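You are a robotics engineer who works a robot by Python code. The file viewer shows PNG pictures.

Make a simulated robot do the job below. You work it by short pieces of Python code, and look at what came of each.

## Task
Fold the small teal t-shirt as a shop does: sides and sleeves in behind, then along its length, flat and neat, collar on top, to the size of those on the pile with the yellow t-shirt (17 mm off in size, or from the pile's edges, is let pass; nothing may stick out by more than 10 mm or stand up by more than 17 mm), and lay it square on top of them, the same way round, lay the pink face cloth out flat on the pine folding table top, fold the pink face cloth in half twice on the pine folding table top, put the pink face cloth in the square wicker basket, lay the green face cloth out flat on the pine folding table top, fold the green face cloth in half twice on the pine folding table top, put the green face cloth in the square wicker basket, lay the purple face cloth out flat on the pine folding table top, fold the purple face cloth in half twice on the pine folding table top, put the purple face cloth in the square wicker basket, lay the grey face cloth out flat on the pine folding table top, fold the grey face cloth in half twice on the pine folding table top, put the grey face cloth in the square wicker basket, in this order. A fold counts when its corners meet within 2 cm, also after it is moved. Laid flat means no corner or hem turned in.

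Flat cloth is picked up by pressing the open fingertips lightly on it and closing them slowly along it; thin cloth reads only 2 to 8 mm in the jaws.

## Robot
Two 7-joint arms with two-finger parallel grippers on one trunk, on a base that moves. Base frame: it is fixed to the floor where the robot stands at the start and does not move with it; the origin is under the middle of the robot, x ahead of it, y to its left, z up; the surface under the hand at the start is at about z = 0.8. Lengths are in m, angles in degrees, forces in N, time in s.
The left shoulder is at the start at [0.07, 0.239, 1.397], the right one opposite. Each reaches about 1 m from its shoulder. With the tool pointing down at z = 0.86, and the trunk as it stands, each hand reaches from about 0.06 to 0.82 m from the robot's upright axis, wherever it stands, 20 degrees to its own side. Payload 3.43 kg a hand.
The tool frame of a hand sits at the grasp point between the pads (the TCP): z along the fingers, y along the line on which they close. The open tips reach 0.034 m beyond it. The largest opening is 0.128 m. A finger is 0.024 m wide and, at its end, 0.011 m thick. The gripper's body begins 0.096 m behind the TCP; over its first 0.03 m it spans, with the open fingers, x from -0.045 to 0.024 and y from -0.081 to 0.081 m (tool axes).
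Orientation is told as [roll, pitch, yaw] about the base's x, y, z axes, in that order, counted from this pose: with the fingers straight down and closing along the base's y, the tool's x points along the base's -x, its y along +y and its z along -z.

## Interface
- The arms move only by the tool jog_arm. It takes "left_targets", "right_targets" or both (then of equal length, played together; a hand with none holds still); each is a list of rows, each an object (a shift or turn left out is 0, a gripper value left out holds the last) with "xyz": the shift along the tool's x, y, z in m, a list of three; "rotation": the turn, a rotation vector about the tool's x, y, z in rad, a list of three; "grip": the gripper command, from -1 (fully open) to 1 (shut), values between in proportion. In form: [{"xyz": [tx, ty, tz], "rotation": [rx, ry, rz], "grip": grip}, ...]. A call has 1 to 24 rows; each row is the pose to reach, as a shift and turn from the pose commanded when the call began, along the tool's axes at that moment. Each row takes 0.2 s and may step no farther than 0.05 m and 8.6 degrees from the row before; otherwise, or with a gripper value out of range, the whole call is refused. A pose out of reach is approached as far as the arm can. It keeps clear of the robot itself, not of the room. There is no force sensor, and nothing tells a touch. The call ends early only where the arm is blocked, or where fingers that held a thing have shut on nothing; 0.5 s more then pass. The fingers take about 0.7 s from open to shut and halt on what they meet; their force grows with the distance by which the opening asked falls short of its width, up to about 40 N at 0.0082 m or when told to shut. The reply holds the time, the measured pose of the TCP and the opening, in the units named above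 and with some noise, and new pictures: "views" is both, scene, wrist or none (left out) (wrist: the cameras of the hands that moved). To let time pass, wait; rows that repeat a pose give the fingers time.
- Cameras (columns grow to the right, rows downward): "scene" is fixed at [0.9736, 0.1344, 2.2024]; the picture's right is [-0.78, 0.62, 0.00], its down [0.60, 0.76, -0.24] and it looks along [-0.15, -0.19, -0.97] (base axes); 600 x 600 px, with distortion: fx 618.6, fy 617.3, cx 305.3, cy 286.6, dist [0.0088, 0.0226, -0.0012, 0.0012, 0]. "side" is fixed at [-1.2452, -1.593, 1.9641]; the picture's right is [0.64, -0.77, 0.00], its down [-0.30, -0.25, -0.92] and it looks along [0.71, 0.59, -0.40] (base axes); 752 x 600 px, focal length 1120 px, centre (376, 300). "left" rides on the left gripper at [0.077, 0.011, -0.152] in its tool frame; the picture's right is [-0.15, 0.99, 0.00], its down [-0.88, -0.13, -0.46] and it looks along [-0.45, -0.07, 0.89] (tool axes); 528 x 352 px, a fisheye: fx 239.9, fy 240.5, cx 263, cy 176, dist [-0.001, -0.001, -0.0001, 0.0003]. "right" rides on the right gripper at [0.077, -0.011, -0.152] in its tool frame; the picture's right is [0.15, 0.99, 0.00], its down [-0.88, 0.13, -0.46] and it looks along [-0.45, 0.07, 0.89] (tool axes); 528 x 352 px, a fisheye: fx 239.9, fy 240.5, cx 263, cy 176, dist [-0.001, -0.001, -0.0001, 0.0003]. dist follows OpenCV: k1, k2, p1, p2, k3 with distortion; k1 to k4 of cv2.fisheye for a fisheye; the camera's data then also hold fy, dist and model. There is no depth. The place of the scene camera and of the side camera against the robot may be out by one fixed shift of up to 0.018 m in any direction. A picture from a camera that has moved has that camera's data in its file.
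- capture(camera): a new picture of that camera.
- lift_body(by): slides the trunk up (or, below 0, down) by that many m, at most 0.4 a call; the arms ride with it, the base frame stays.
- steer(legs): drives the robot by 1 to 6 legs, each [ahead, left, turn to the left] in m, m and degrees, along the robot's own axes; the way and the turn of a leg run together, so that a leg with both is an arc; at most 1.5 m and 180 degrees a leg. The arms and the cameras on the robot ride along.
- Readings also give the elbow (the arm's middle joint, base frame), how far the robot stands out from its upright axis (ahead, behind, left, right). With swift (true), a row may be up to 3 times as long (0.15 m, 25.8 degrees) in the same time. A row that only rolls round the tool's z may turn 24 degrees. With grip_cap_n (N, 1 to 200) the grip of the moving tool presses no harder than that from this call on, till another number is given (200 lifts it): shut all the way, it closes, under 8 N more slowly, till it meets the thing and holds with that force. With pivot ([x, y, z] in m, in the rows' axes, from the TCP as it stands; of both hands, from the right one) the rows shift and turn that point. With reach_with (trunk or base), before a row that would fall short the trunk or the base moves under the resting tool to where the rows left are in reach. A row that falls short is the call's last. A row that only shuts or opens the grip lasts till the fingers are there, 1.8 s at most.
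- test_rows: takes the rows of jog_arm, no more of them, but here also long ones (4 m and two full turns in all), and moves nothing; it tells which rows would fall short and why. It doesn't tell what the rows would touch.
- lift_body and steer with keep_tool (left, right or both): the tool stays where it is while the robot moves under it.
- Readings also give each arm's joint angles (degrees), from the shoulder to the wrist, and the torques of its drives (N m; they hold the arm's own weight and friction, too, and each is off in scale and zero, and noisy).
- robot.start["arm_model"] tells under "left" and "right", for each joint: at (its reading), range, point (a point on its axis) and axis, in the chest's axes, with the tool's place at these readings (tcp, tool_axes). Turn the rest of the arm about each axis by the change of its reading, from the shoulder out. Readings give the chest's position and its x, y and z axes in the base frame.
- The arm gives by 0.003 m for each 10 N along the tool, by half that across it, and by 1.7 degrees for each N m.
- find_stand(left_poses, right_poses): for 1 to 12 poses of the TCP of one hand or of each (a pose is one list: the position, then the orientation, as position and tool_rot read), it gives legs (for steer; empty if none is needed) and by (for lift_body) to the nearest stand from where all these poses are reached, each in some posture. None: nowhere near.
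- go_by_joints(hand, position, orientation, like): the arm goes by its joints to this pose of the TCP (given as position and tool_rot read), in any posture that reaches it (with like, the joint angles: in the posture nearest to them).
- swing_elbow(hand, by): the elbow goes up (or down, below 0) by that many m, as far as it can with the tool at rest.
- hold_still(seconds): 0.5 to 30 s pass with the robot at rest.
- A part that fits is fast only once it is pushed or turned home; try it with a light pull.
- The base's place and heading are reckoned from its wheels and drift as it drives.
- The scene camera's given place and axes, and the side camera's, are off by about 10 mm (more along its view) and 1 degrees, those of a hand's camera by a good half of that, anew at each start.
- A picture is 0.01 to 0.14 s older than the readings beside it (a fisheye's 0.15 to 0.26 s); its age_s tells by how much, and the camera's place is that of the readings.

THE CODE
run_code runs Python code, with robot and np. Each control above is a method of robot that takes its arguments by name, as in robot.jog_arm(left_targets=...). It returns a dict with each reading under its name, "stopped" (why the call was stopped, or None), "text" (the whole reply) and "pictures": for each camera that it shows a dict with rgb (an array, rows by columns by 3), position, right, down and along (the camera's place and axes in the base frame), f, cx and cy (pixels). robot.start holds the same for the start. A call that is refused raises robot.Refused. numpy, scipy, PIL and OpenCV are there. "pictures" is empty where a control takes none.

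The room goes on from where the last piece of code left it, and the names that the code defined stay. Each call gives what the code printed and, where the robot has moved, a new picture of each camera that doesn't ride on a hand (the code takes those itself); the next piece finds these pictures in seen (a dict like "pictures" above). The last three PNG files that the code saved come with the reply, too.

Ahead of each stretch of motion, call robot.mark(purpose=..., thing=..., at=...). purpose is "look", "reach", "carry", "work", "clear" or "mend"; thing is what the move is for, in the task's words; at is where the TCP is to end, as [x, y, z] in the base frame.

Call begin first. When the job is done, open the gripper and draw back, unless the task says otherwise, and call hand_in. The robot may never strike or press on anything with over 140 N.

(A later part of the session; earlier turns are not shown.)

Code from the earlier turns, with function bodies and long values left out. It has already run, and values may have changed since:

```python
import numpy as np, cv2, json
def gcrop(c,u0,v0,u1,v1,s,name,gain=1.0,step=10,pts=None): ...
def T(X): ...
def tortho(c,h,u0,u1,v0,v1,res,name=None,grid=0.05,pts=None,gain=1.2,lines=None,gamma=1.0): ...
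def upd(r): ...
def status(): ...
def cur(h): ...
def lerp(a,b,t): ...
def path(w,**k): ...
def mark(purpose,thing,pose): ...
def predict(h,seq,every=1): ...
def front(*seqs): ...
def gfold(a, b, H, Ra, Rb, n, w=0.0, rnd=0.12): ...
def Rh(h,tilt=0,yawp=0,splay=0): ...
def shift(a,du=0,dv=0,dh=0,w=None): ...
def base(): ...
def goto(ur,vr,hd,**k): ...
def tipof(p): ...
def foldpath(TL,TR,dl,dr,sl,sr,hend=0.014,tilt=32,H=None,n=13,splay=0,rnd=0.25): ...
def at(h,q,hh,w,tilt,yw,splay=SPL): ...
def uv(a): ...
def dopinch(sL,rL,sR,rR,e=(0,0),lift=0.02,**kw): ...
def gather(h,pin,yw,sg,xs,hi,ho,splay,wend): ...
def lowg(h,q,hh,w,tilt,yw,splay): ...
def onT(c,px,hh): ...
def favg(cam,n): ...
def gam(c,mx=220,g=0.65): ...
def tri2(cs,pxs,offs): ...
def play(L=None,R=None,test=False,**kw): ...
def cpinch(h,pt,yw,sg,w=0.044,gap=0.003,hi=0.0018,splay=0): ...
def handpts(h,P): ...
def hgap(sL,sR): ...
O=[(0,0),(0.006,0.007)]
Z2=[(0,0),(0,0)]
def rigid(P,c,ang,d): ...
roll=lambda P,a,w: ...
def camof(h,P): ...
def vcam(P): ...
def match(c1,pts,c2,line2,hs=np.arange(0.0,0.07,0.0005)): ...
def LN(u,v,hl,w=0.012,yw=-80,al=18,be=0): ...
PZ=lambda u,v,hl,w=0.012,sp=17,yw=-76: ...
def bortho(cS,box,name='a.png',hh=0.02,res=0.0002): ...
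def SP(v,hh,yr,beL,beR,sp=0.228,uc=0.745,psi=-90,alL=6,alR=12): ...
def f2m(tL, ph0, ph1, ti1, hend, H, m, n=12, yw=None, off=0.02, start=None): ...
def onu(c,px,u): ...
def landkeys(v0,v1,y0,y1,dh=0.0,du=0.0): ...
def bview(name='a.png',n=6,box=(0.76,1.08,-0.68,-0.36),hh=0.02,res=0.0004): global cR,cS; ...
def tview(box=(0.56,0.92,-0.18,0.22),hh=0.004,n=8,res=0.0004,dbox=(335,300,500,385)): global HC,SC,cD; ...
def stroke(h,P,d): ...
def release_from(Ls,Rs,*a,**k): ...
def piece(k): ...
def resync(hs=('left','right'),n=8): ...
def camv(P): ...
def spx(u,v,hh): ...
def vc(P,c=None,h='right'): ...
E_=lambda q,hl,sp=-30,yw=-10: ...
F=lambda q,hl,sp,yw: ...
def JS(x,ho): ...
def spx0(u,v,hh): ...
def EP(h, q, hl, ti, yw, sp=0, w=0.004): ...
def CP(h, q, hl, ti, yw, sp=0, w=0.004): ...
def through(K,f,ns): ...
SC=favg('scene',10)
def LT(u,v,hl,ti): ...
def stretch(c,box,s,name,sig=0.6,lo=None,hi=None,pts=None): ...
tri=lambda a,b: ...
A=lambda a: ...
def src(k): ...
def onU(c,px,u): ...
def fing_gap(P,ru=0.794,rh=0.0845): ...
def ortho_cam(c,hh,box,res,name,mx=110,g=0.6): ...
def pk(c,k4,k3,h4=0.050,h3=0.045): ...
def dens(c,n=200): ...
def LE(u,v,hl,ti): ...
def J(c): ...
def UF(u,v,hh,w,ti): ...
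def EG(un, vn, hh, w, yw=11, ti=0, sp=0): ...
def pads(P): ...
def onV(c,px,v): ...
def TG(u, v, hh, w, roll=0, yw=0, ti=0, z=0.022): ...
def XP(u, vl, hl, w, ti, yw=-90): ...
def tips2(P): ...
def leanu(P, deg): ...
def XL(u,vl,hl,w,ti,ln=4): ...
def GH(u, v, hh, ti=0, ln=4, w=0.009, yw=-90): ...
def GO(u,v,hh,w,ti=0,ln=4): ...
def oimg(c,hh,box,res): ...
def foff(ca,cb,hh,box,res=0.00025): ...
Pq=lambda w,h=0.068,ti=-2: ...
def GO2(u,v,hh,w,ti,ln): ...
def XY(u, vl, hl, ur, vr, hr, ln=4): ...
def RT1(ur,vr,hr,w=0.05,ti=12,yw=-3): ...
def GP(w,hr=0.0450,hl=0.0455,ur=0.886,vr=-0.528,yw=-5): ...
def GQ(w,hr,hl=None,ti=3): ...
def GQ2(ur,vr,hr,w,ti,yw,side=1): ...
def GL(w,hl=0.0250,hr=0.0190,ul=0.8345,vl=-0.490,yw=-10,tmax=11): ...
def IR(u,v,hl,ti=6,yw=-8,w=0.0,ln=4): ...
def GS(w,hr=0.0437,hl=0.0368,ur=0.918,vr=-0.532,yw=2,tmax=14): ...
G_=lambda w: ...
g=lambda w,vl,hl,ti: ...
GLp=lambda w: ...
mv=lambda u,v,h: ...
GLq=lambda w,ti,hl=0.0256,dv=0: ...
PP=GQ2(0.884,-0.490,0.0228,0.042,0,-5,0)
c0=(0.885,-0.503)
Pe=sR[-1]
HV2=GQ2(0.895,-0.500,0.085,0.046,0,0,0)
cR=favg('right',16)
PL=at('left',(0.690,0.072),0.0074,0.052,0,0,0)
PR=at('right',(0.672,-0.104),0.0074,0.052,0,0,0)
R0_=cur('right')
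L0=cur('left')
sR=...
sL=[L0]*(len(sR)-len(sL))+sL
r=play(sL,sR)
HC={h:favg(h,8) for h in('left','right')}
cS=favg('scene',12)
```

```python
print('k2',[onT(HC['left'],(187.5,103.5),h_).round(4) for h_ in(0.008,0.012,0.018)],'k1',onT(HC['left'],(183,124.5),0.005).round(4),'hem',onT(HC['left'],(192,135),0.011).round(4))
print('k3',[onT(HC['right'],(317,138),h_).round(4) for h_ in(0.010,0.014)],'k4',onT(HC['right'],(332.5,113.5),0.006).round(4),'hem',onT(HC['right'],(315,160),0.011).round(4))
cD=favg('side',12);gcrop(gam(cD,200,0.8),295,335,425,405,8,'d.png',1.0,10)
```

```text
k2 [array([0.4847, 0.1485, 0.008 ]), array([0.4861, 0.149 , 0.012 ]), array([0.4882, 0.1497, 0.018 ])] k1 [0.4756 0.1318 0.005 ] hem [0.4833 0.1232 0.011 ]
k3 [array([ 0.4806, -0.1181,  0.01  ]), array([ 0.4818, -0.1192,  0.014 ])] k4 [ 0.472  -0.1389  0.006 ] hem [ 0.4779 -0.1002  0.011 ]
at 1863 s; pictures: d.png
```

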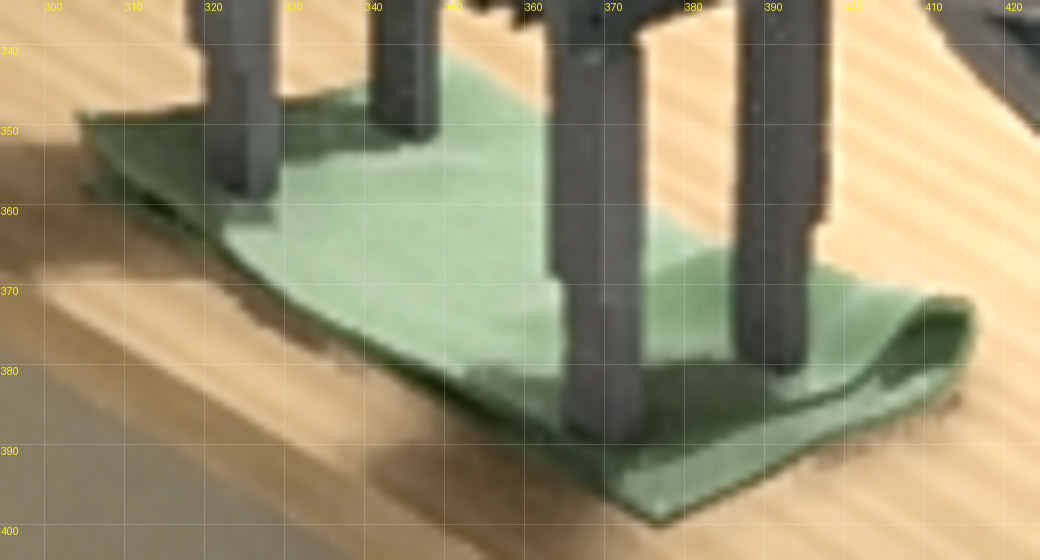

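```python
xs=np.array([0.032,0.027,0.022,0.017,0.012])
def tpinch(h,pt,yw=0,hi=0.0092,ho=0.0073,xs=xs,gap=0.004,splay=0):
    pn=np.array(pt[:2])+uv(yw)*(xs[0]-gap);d=np.interp(xs,[0.012,0.032],[0.7,1.0])*(hi-ho)
    st,rows=gather(h,pn,yw,-1,xs,hi,hi-d,splay,0.004);return st,rows,pn
sL0,rL,pnL=tpinch('left',(0.4845,0.1335),-1);sR0,rR,pnR=tpinch('right',(0.4783,-0.1045),-1)
Lc,Rc=cur('left'),cur('right')
sL=[shift(Lc,dh=0.006)]+path([shift(Lc,dh=0.006),shift(Lc,dh=0.022),shift(sL0,dh=0.026),shift(sL0,dh=0.008)],step=0.022)+[sL0]+rL
sR=[shift(Rc,dh=0.006)]+path([shift(Rc,dh=0.006),shift(Rc,dh=0.022),shift(sR0,dh=0.026),shift(sR0,dh=0.008)],step=0.022)+[sR0]+rR
sL,sR=front(sL,sR)
for s in(sL,sR): s+=[shift(s[-1],dh=0.003),shift(s[-1],0.001,0,0.011),shift(s[-1],0.004,0,0.022)]
EL=predict('left',sL);ER=predict('right',sR);print(len(sL),hgap(sL,sR).min(),tips2(sL0),tips2(sR0))
if EL[:,1].max()<0.475 and ER[:,2].min()>0.19:
    mark('mend','green face cloth',rL[-1]);r=play(sL,sR,grip_cap_n=20);status()
    HC={h:favg(h,6) for h in('left','right')}
    gcrop(gam(HC['left'],170,0.7),160,80,380,220,4,'e.png',1.0,0);gcrop(gam(HC['right'],170,0.7),140,80,360,220,4,'f.png',1.0,0)
    cD=favg('side',12);gcrop(gam(cD,200,0.8),295,325,425,405,8,'d.png',1.0,10)
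```

```text
left elbow v range 0.4 0.45 h min 0.39 end [0.41 0.45 0.4 ] q [56, 39, -98, 114, 47, -75, -8] res 0.0002
right elbow v range -0.43 -0.41 h min 0.28 end [ 0.39 -0.43  0.29] q [38, 25, -75, 111, 37, -94, -11] res 0.0002
16 0.094 [[0.5125, 0.133, 0.0092], [0.4806, 0.1336, 0.0073]] [[0.4744, -0.1044, 0.0073], [0.5063, -0.105, 0.0092]]
left tcp [0.5106 0.132  0.0647] err [-0.1 -1.1 -0.1] ori [-91.1   0.2  -6.4] w 0.0038 elbow [0.41 0.45 0.4 ] q [56, 39, -97, 115, 46, -76, -8]
right tcp [ 0.5054 -0.1051  0.0643] err [ 0.9 -0.3 -0.5] ori [89.  -0.1 -6.1] w 0.0029 elbow [ 0.39 -0.43  0.29] q [38, 25, -75, 112, 37, -95, -11]
t 1867.2 stopped None chest z 1.396
at 1867 s; pictures: scene, side, e.png, f.png, d.png
```

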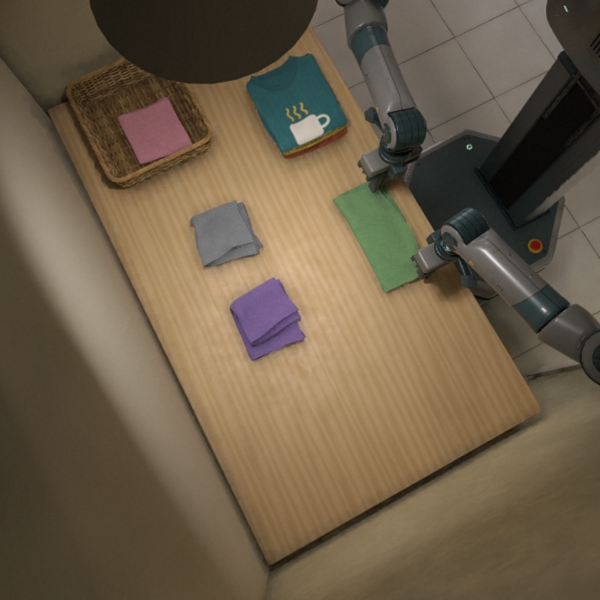

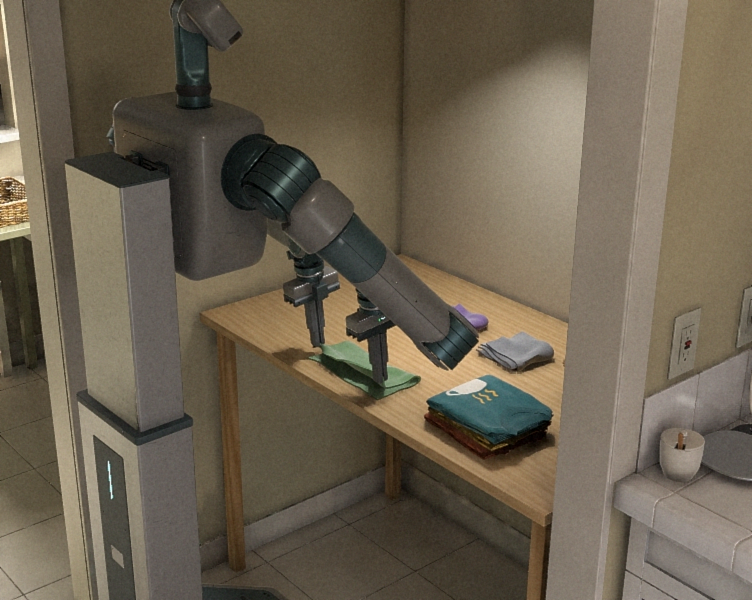

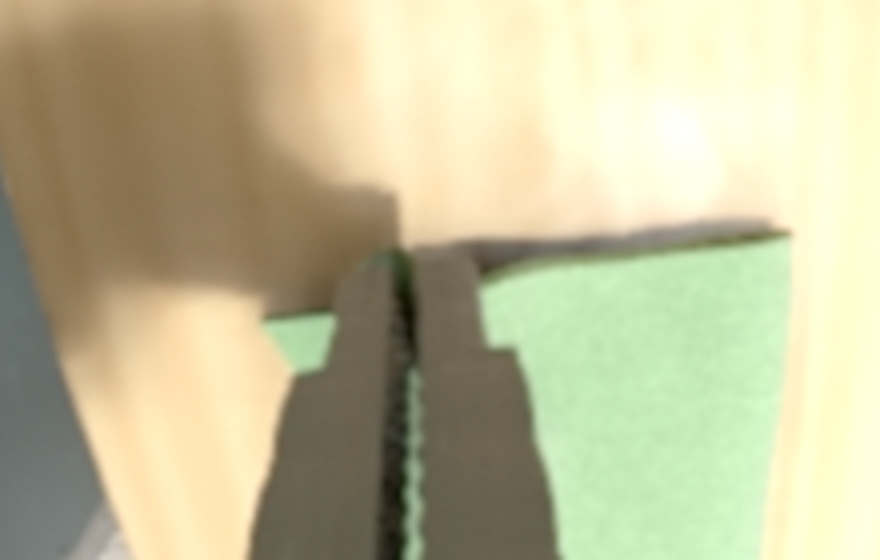

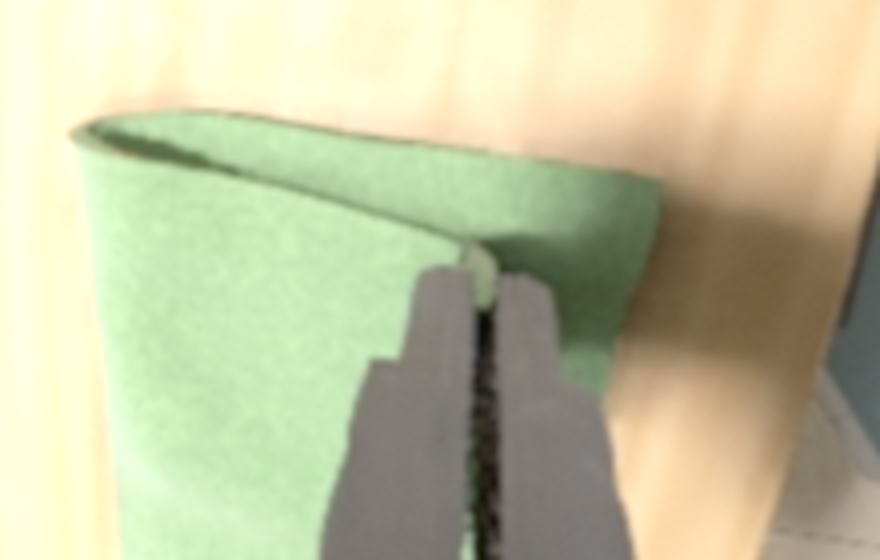

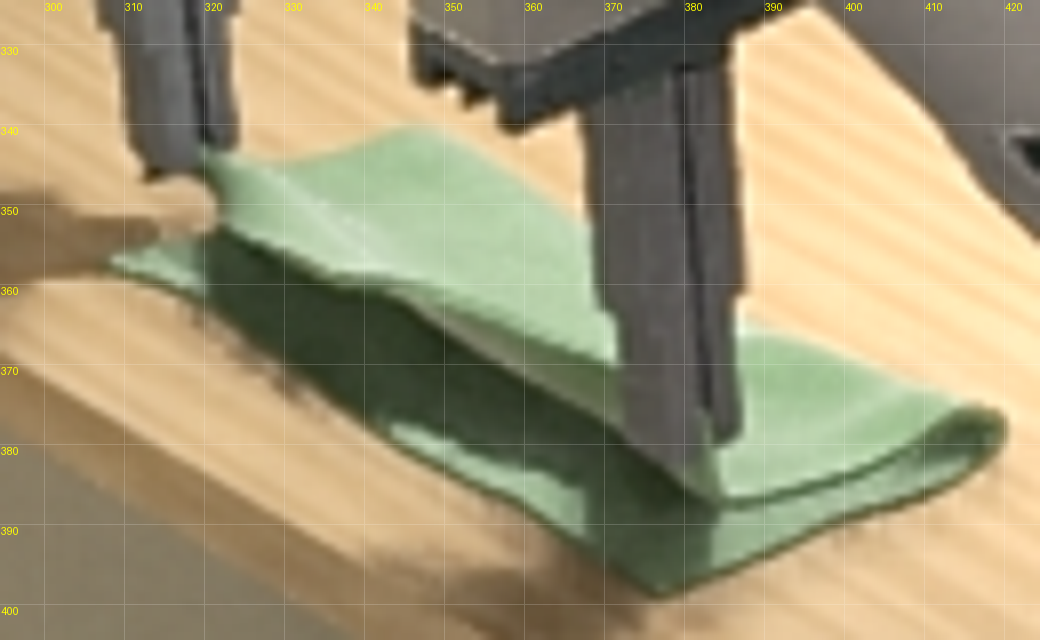

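```python
def unfold1(endL,endR,H=0.088,ti=-14,n=11,yw=-1):
    out=[]
    for h,e in(('left',endL),('right',endR)):
        a=tipof(cur(h));b=np.array([*e,0.010])
        s=gfold(a,b,H,cur(h)[1],Rh(h,ti,yw,0),n,rnd=0.45);s.insert(-1,lerp(s[-2],s[-1],0.6))
        P=s[-1];f=lambda w,b_,hh,t_:lowg(h,np.array(e)+uv(yw)*b_,hh,w,t_,yw,0)
        # the far finger (lower one) backs away from the hem
        s+=[f(0.014,0.012,0.009,ti),f(0.028,0.027,0.009,ti*0.8),f(0.042,0.041,0.010,ti*0.5),f(0.048,0.047,0.014,-3),f(0.046,0.046,0.026,-1.5),f(0.044,0.042,0.036,-0.1)]
        out.append(s)
    return out
sL,sR=unfold1((0.733,0.1175),(0.727,-0.1235))
print([tips2(p) for p in sL[11:15]]);print([tipof(p).round(3).tolist() for p in sL])
EL=predict('left',sL);ER=predict('right',sR);print(hgap(sL,sR).min());r=play(sL,sR,test=True)
if 'every row' in r['text'] and EL[:,1].max()<0.475 and ER[:,2].min()>0.19:
    mark('mend','green face cloth',sL[11]);r=play(sL,sR,grip_cap_n=25);r=robot.hold_still(seconds=1.0);upd(r);status()
    tview(box=(0.44,0.80,-0.18,0.18),dbox=(295,315,475,405))
```

```text
[[[0.733, 0.1175, 0.01], [0.733, 0.1175, 0.01]], [[0.745, 0.1173, 0.009], [0.7314, 0.1175, 0.0124]], [[0.76, 0.117, 0.009], [0.7325, 0.1175, 0.0144]], [[0.774, 0.1168, 0.01], [0.7323, 0.1175, 0.0151]]]
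[[0.534, 0.132, 0.051], [0.554, 0.13, 0.07], [0.574, 0.129, 0.087], [0.594, 0.127, 0.101], [0.614, 0.126, 0.108], [0.634, 0.125, 0.106], [0.654, 0.123, 0.095], [0.673, 0.122, 0.078], [0.693, 0.12, 0.057], [0.713, 0.119, 0.034], [0.725, 0.118, 0.02], [0.733, 0.118, 0.01], [0.738, 0.117, 0.011], [0.746, 0.117, 0.012], [0.753, 0.117, 0.013], [0.756, 0.117, 0.015], [0.756, 0.117, 0.027], [0.753, 0.117, 0.036]]
left elbow v range 0.21 0.44 h min 0.41 end [0.5  0.31 0.43] q [66, 18, -93, 58, 75, -70, -48] res 0.0002
right elbow v range -0.43 -0.25 h min 0.3 end [ 0.49 -0.33  0.37] q [56, 12, -69, 58, 55, -83, -45] res 0.0001
0.148
test 18 rows: every row is in reach
left tcp [0.7526 0.1163 0.0703] err [-0.5 -0.9  0.3] ori [-90.9  -0.2   0.3] w 0.0435 elbow [0.5  0.31 0.43] q [66, 19, -92, 61, 75, -71, -47]
right tcp [ 0.7476 -0.1245  0.0685] err [ 0.5 -0.6 -1.5] ori [89.  -0.1  0.2] w 0.0438 elbow [ 0.49 -0.34  0.36] q [55, 12, -68, 60, 54, -84, -45]
t 1873.2 stopped None chest z 1.396
at 1873 s; pictures: scene, side, a.png, h.png, d.png
```

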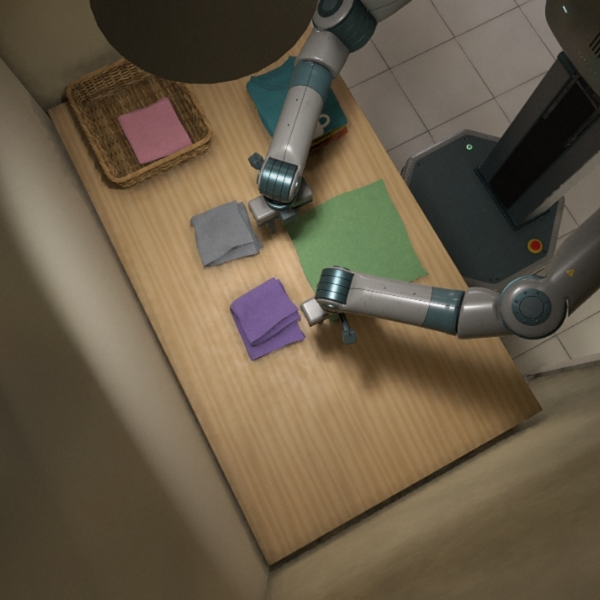

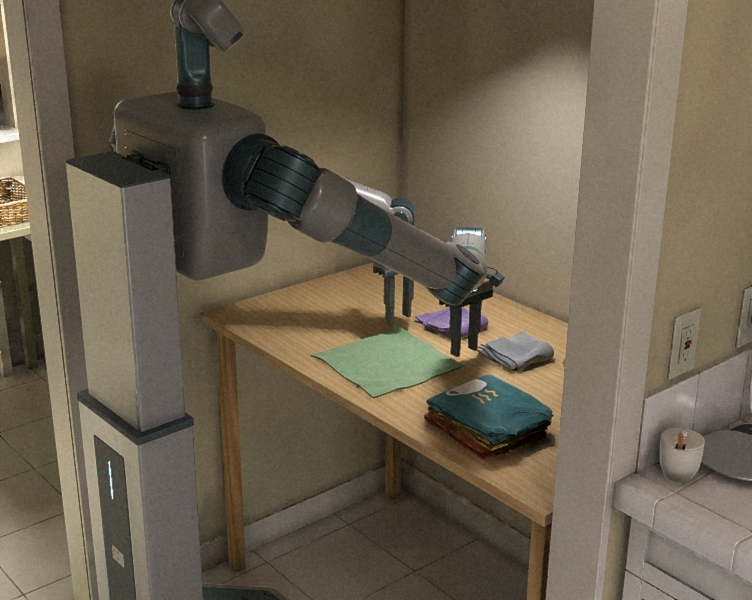

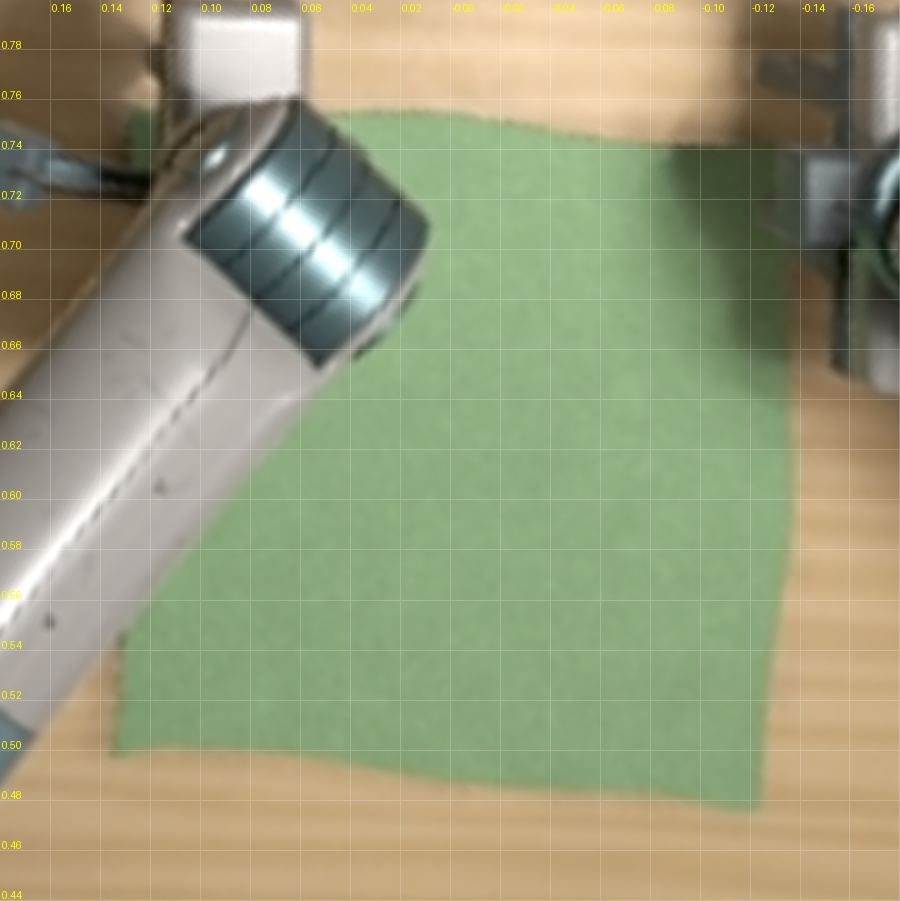

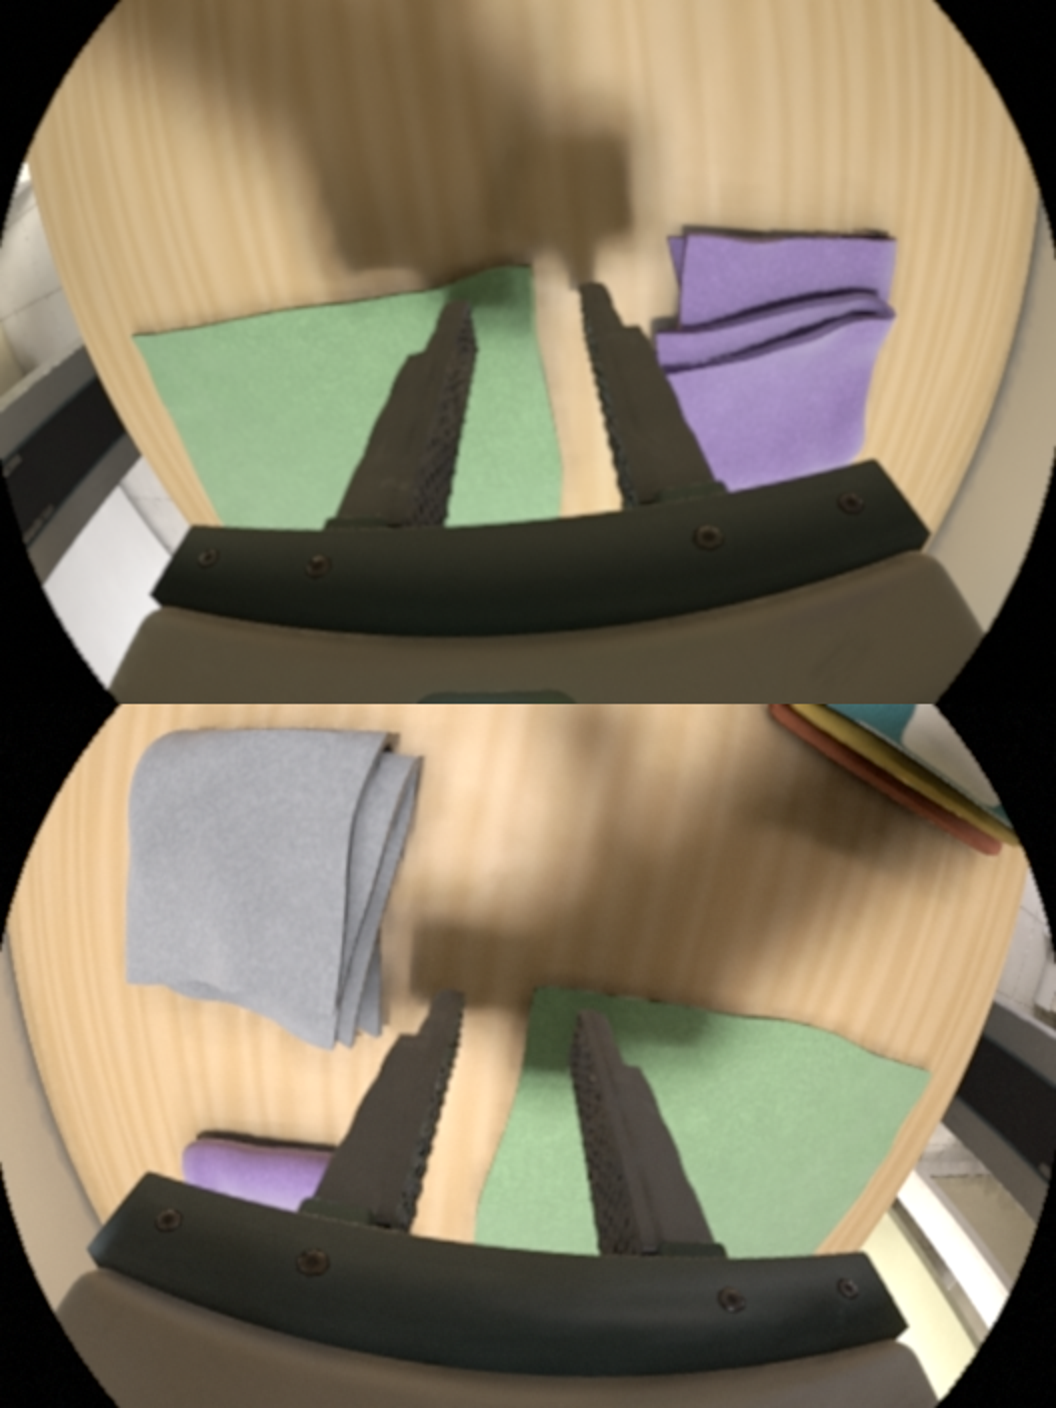

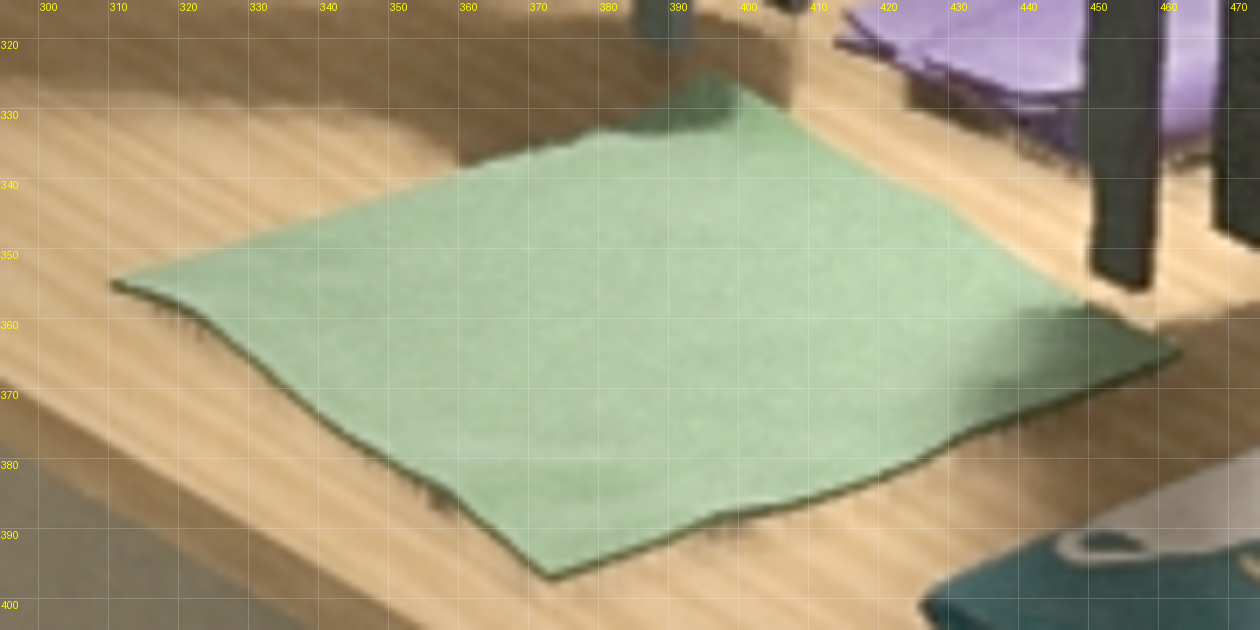

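```python
HC={h:favg(h,8) for h in('left','right')}
ortho_cam(HC['left'],0.005,(0.70,0.78,0.08,0.16),0.00014,'a.png',170,0.7)
ortho_cam(HC['right'],0.005,(0.69,0.77,-0.165,-0.085),0.00014,'b.png',170,0.7)
print('NL',onT(HC['left'],(66.5,167.5),0.005).round(4),'NR',onT(HC['right'],(465.5,184.5),0.005).round(4))
print('NL',tri2([SC,cD],[spx(0.498,0.1355,0.004),(310.5,354.5)],O[::-1]),'NR',tri2([SC,cD],[spx(0.475,-0.124,0.004),(373.3,396.5)],O[::-1]))
print('FL',tri2([HC['left'],cD],[(265.5,133),(396.5,325.5)],Z2),'FR',tri2([HC['right'],cD],[(268.5,142),(463,364.5)],Z2))
```

```text
NL [0.4989 0.1359 0.005 ] NR [ 0.4721 -0.1224  0.005 ]
NL (array([0.4972, 0.1362, 0.0042]), [0.001, 0.001]) NR (array([ 0.4751, -0.1234,  0.0052]), [0.0004, 0.0004])
FL (array([0.7572, 0.1269, 0.0083]), [0.0017, 0.0017]) FR (array([ 0.7389, -0.1337,  0.005 ]), [0.0007, 0.0007])
at 1873 s; pictures: a.png, b.png
```

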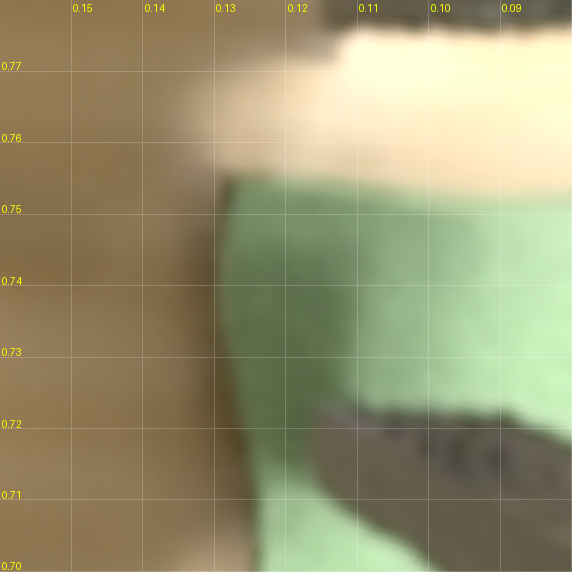

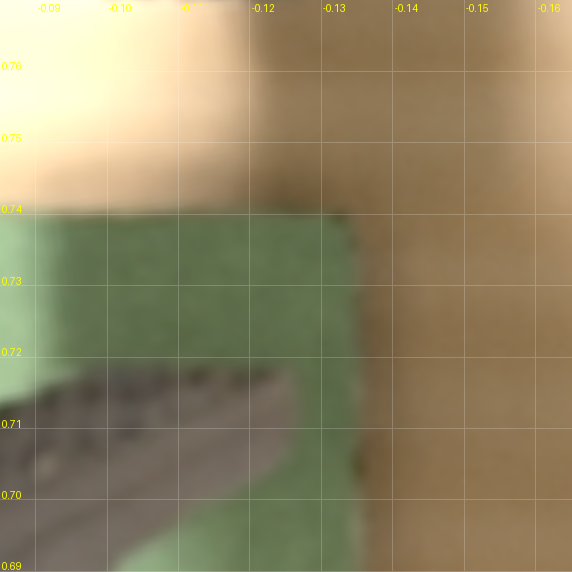

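```python
NL=np.array([0.4985,0.1360]);NR=np.array([0.4742,-0.1230])
ptL=np.array([0.7548,0.1130]);ptR=np.array([0.7405,-0.1195])
sL0,rL,pnL=cpinch('left',ptL,-3,1,w=0.040);sR0,rR,pnR=cpinch('right',ptR,-3,1,w=0.040);print(pnL,pnR)
mark('reach','green face cloth',rL[-1])
r=dopinch(sL0,rL,sR0,rR,e=(-0.006,0),lift=0.02,grip_cap_n=20);status()
HC={h:favg(h,6) for h in('left','right')}
gcrop(gam(HC['left'],190,0.7),190,100,330,200,6,'e.png',1.0,10);gcrop(gam(HC['right'],190,0.7),190,100,330,200,6,'f.png',1.0,10)
cD=favg('side',12);gcrop(gam(cD,200,0.8),295,305,475,405,6,'d.png',1.0,10)
```

```text
[0.71785071 0.11493643] [ 0.70355071 -0.11756357]
w 0.0043 0.0049 None
left tcp [0.7185 0.1137 0.0554] err [-0.3 -0.9  0.2] ori [-92.8   0.6   7.5] w 0.0043 elbow [0.5  0.31 0.42] q [65, 18, -93, 60, 79, -75, -50]
right tcp [ 0.7049 -0.1184  0.0538] err [ 0.4 -0.5 -1.4] ori [86.9  0.4  7.4] w 0.0049 elbow [ 0.48 -0.34  0.35] q [53, 12, -68, 62, 58, -88, -42]
t 1877.0 stopped None chest z 1.3969
at 1877 s; pictures: scene, side, e.png, f.png, d.png
```

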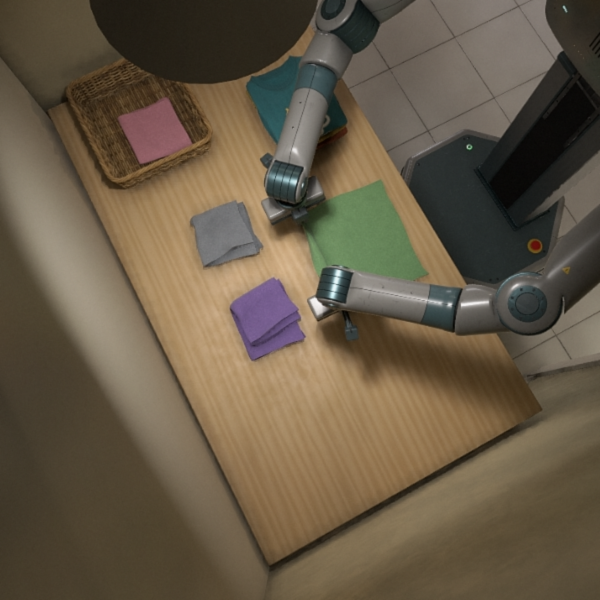

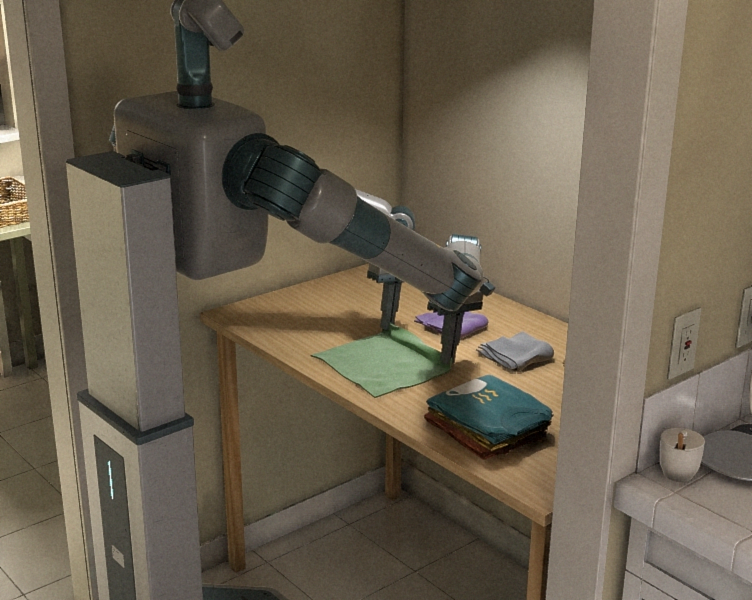

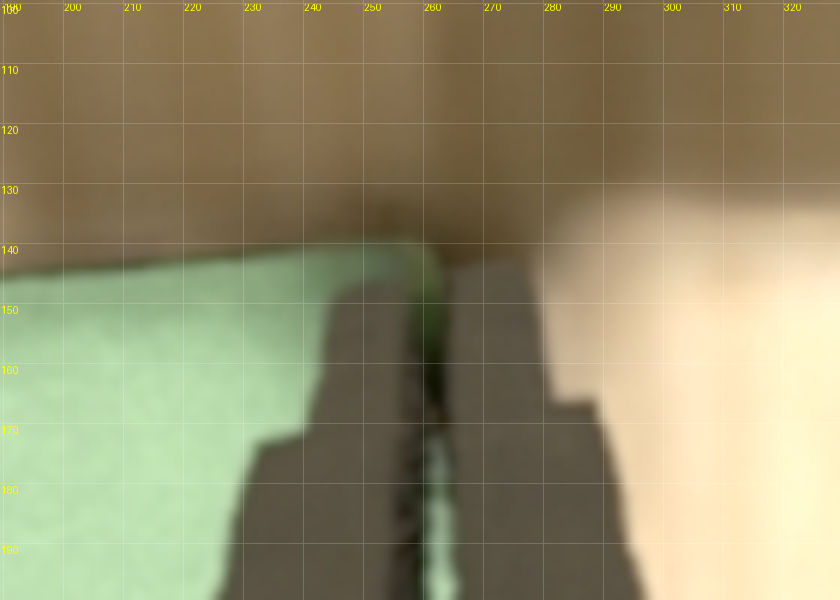

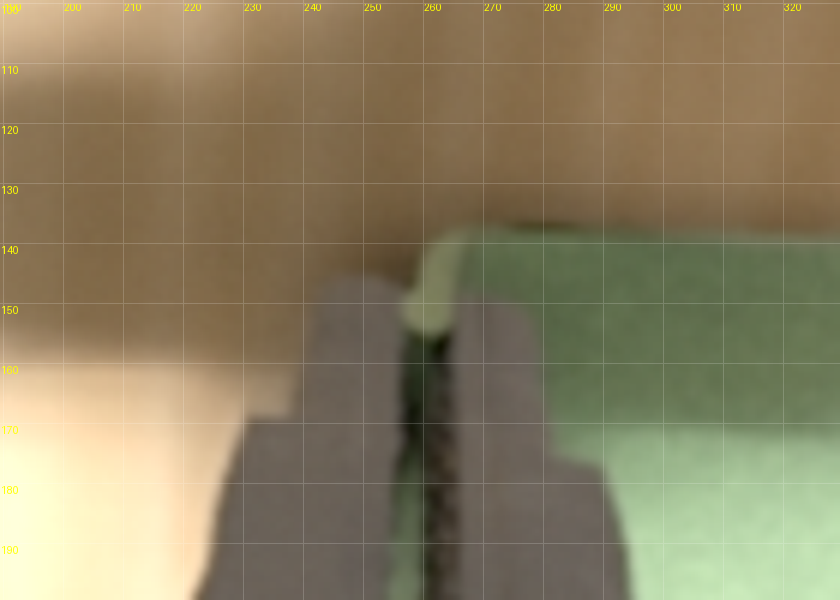

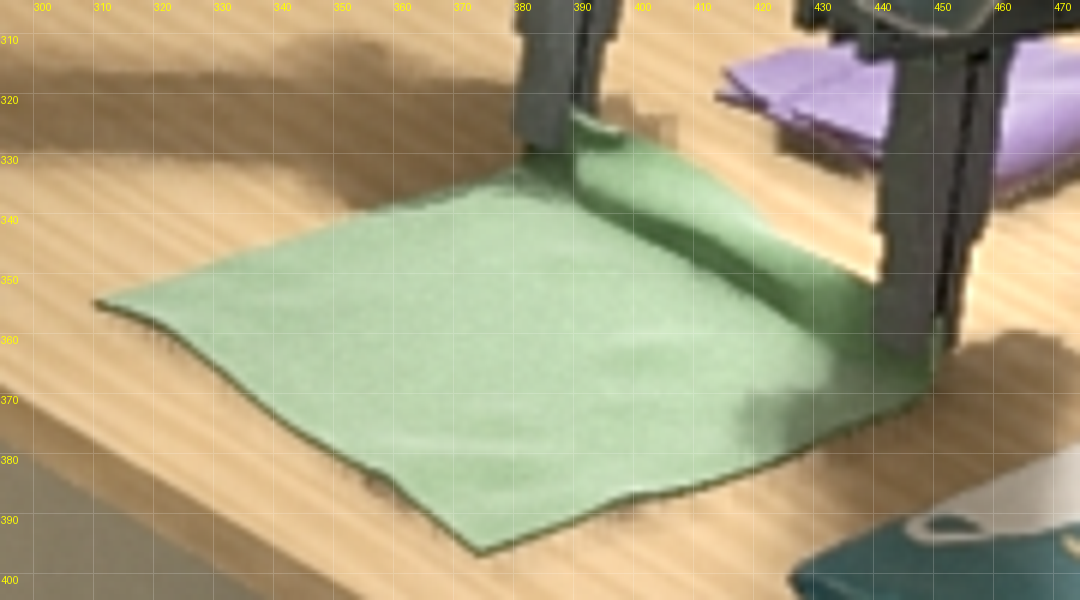

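```python
(sL,sR),y=foldpath(NL,NR,0.0305,0.030,0.012,0.0155,0.023,tilt=32,H=0.068,n=12)
EL=predict('left',sL);ER=predict('right',sR);print(hgap(sL,sR).min());r=play(sL,sR,test=True)
if 'every row' in r['text'] and EL[:,1].max()<0.475 and ER[:,2].min()>0.19:
    mark('work','green face cloth',sL[-1]);r=play(sL,sR,grip_cap_n=25);status()
    HC={h:favg(h,10) for h in('left','right')};cD=favg('side',16)
    gcrop(gam(HC['left'],170,0.7),190,110,330,200,7,'e.png',1.0,10);gcrop(gam(HC['right'],170,0.7),190,110,330,200,7,'f.png',1.0,10)
    gcrop(gam(cD,200,0.8),295,325,425,405,8,'d.png',1.0,10)
```

```text
yaw -5.4 targets {'left': array([0.52774569, 0.1212034 ]), 'right': array([ 0.50551671, -0.11037014])} H 0.068
left elbow v range 0.33 0.45 h min 0.36 end [0.37 0.45 0.36] q [49, 40, -105, 121, 6, -76, 5] res 0.0
right elbow v range -0.44 -0.36 h min 0.26 end [ 0.35 -0.43  0.26] q [33, 26, -89, 118, 2, -96, 4] res 0.0
0.143
test 13 rows: every row is in reach
left tcp [0.5099 0.1225 0.052 ] err [ 0.1 -0.3  0.2] ori [-94.6  -2.7 -31.8] w 0.0043 elbow [0.37 0.45 0.36] q [48, 40, -105, 122, 6, -76, 5]
right tcp [ 0.4877 -0.1092  0.0508] err [ 0.1 -0.5 -1. ] ori [ 85.6  -2.7 -31.7] w 0.0043 elbow [ 0.35 -0.44  0.26] q [33, 26, -88, 118, 2, -96, 4]
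t 1880.9 stopped None chest z 1.3964
at 1881 s; pictures: scene, side, e.png, f.png, d.png
```

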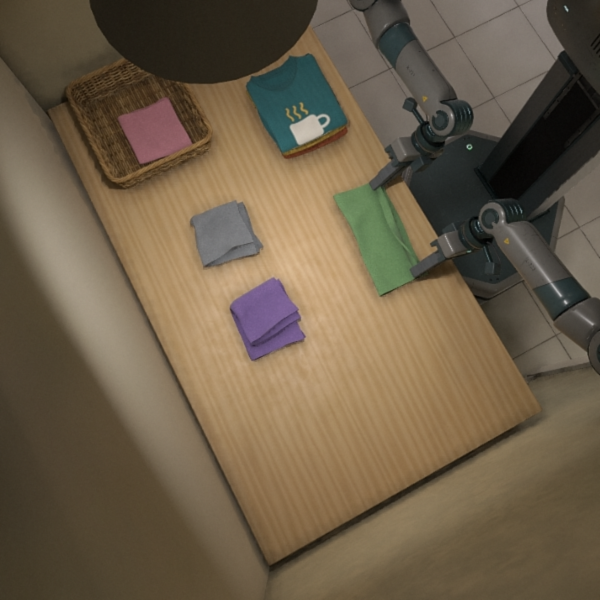

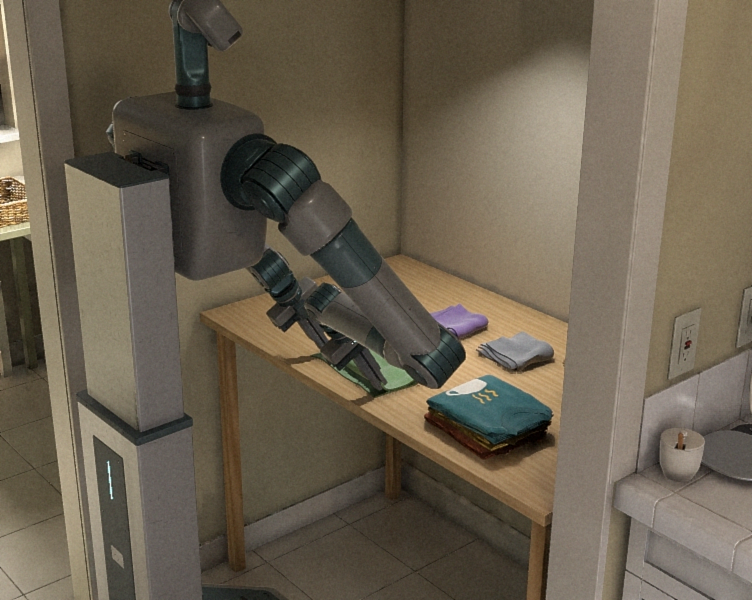

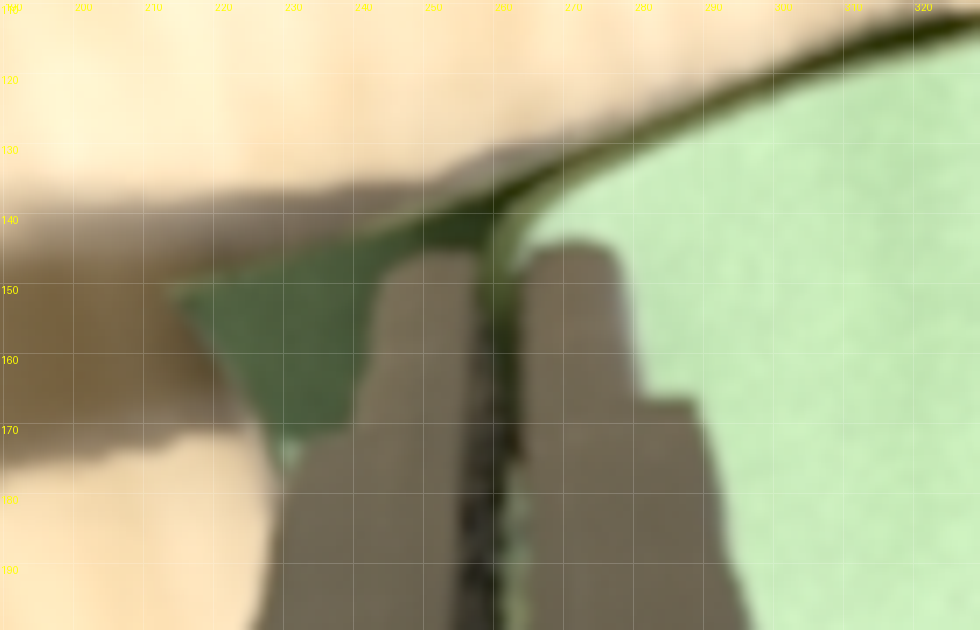

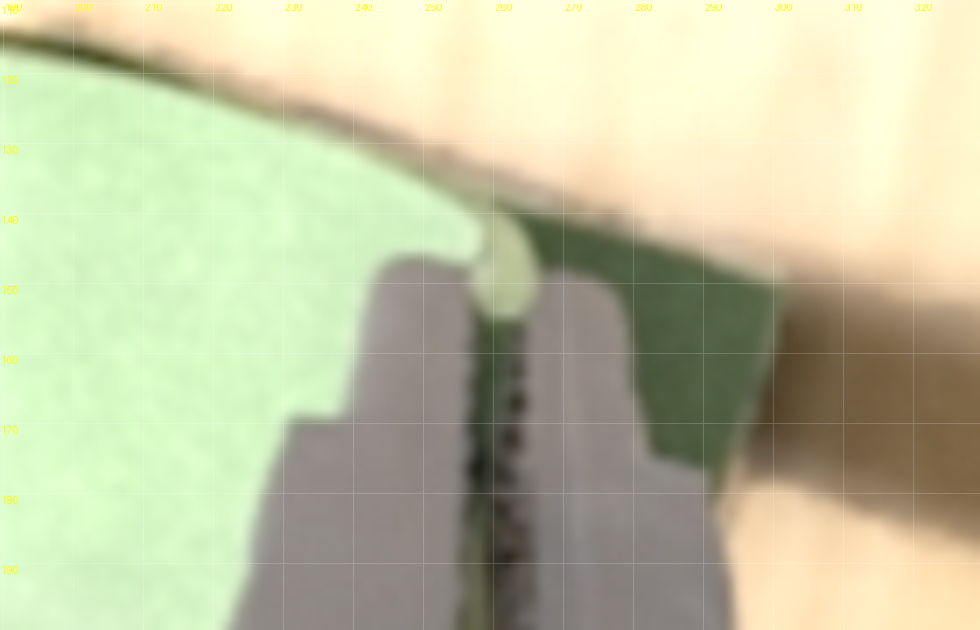

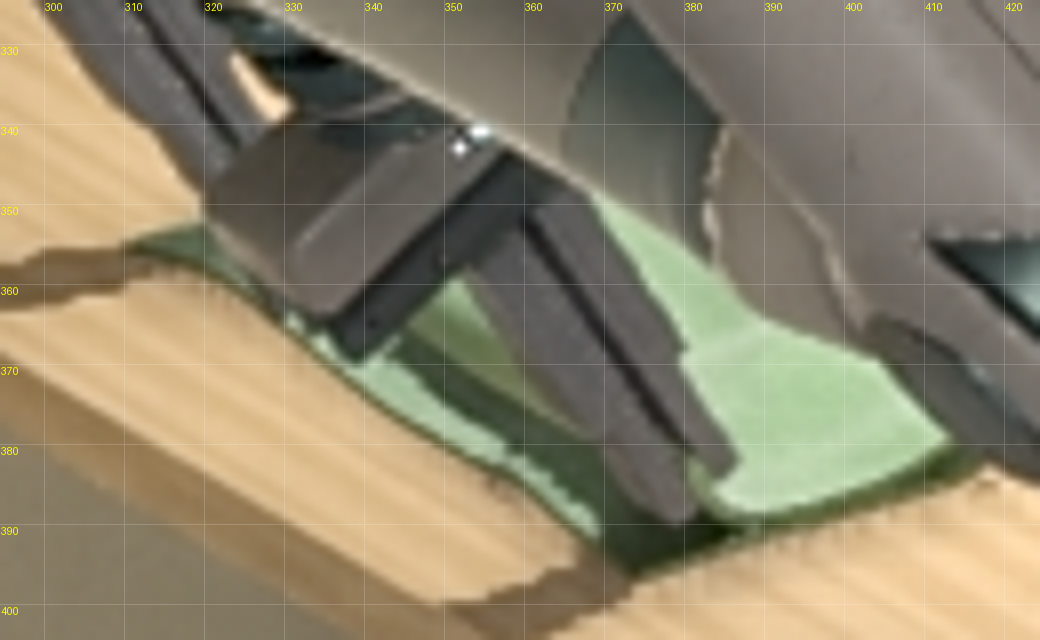

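```python
NL2=onT(HC['left'],(213.5,151),0.005);NR2=onT(HC['right'],(302,150.5),0.005);print(NL2.round(4),NR2.round(4))
dl_=(NL2[:2]-NL).clip(-0.004,0.004)*0.7;dr_=(NR2[:2]-NR).clip(-0.004,0.004)*0.7;print(dl_,dr_)
L0=shift(cur('left'),*dl_);R0_=shift(cur('right'),*dr_)
sL=[shift(L0,dh=-0.004),shift(L0,dh=-0.0085)];sR=[shift(R0_,dh=-0.004),shift(R0_,dh=-0.0075)]
rl,rr=release_from(sL[-1],sR[-1],32,y,w=0.044,back=0.042,up=0.020,out=0.002)
EL=predict('left',sL+rl);ER=predict('right',sR+rr)
if EL[:,1].max()<0.478:
    mark('clear','green face cloth',rl[-1]);r=play(sL+rl,sR+rr,grip_cap_n=25);status()
    SC=favg('scene',10);tortho(gam(SC,220,0.8),0.008,0.44,0.66,-0.17,0.18,0.00033,'c.png',grid=0.01,gain=1.0)
    HC={h:favg(h,10) for h in('left','right')}
    gcrop(gam(HC['left'],170,0.7),205,100,285,160,12,'a.png',1.0,5);gcrop(gam(HC['right'],170,0.7),245,105,325,165,12,'b.png',1.0,5)
```

```text
[0.4945 0.1372 0.005 ] [ 0.4753 -0.1245  0.005 ]
[-0.00277464  0.00083998] [ 0.00078874 -0.00102239]
left elbow v range 0.45 0.47 h min 0.36 end [0.37 0.47 0.37] q [49, 42, -104, 130, 7, -82, 5] res 0.0001
right elbow v range -0.44 -0.43 h min 0.26 end [ 0.35 -0.43  0.27] q [33, 26, -88, 126, 2, -104, 4] res 0.0001
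left tcp [0.4823 0.1275 0.0936] err [ 0.4 -0.6 -0.1] ori [-94.6  -2.7 -31.8] w 0.0435 elbow [0.37 0.47 0.37] q [49, 42, -105, 131, 6, -83, 5]
right tcp [ 0.4632 -0.1103  0.0935] err [ 0.3 -1.  -1.2] ori [ 85.6  -2.7 -31.8] w 0.0444 elbow [ 0.35 -0.44  0.26] q [32, 26, -88, 127, 2, -104, 4]
t 1883.1 stopped None chest z 1.3964
at 1883 s; pictures: scene, side, c.png, a.png, b.png
```

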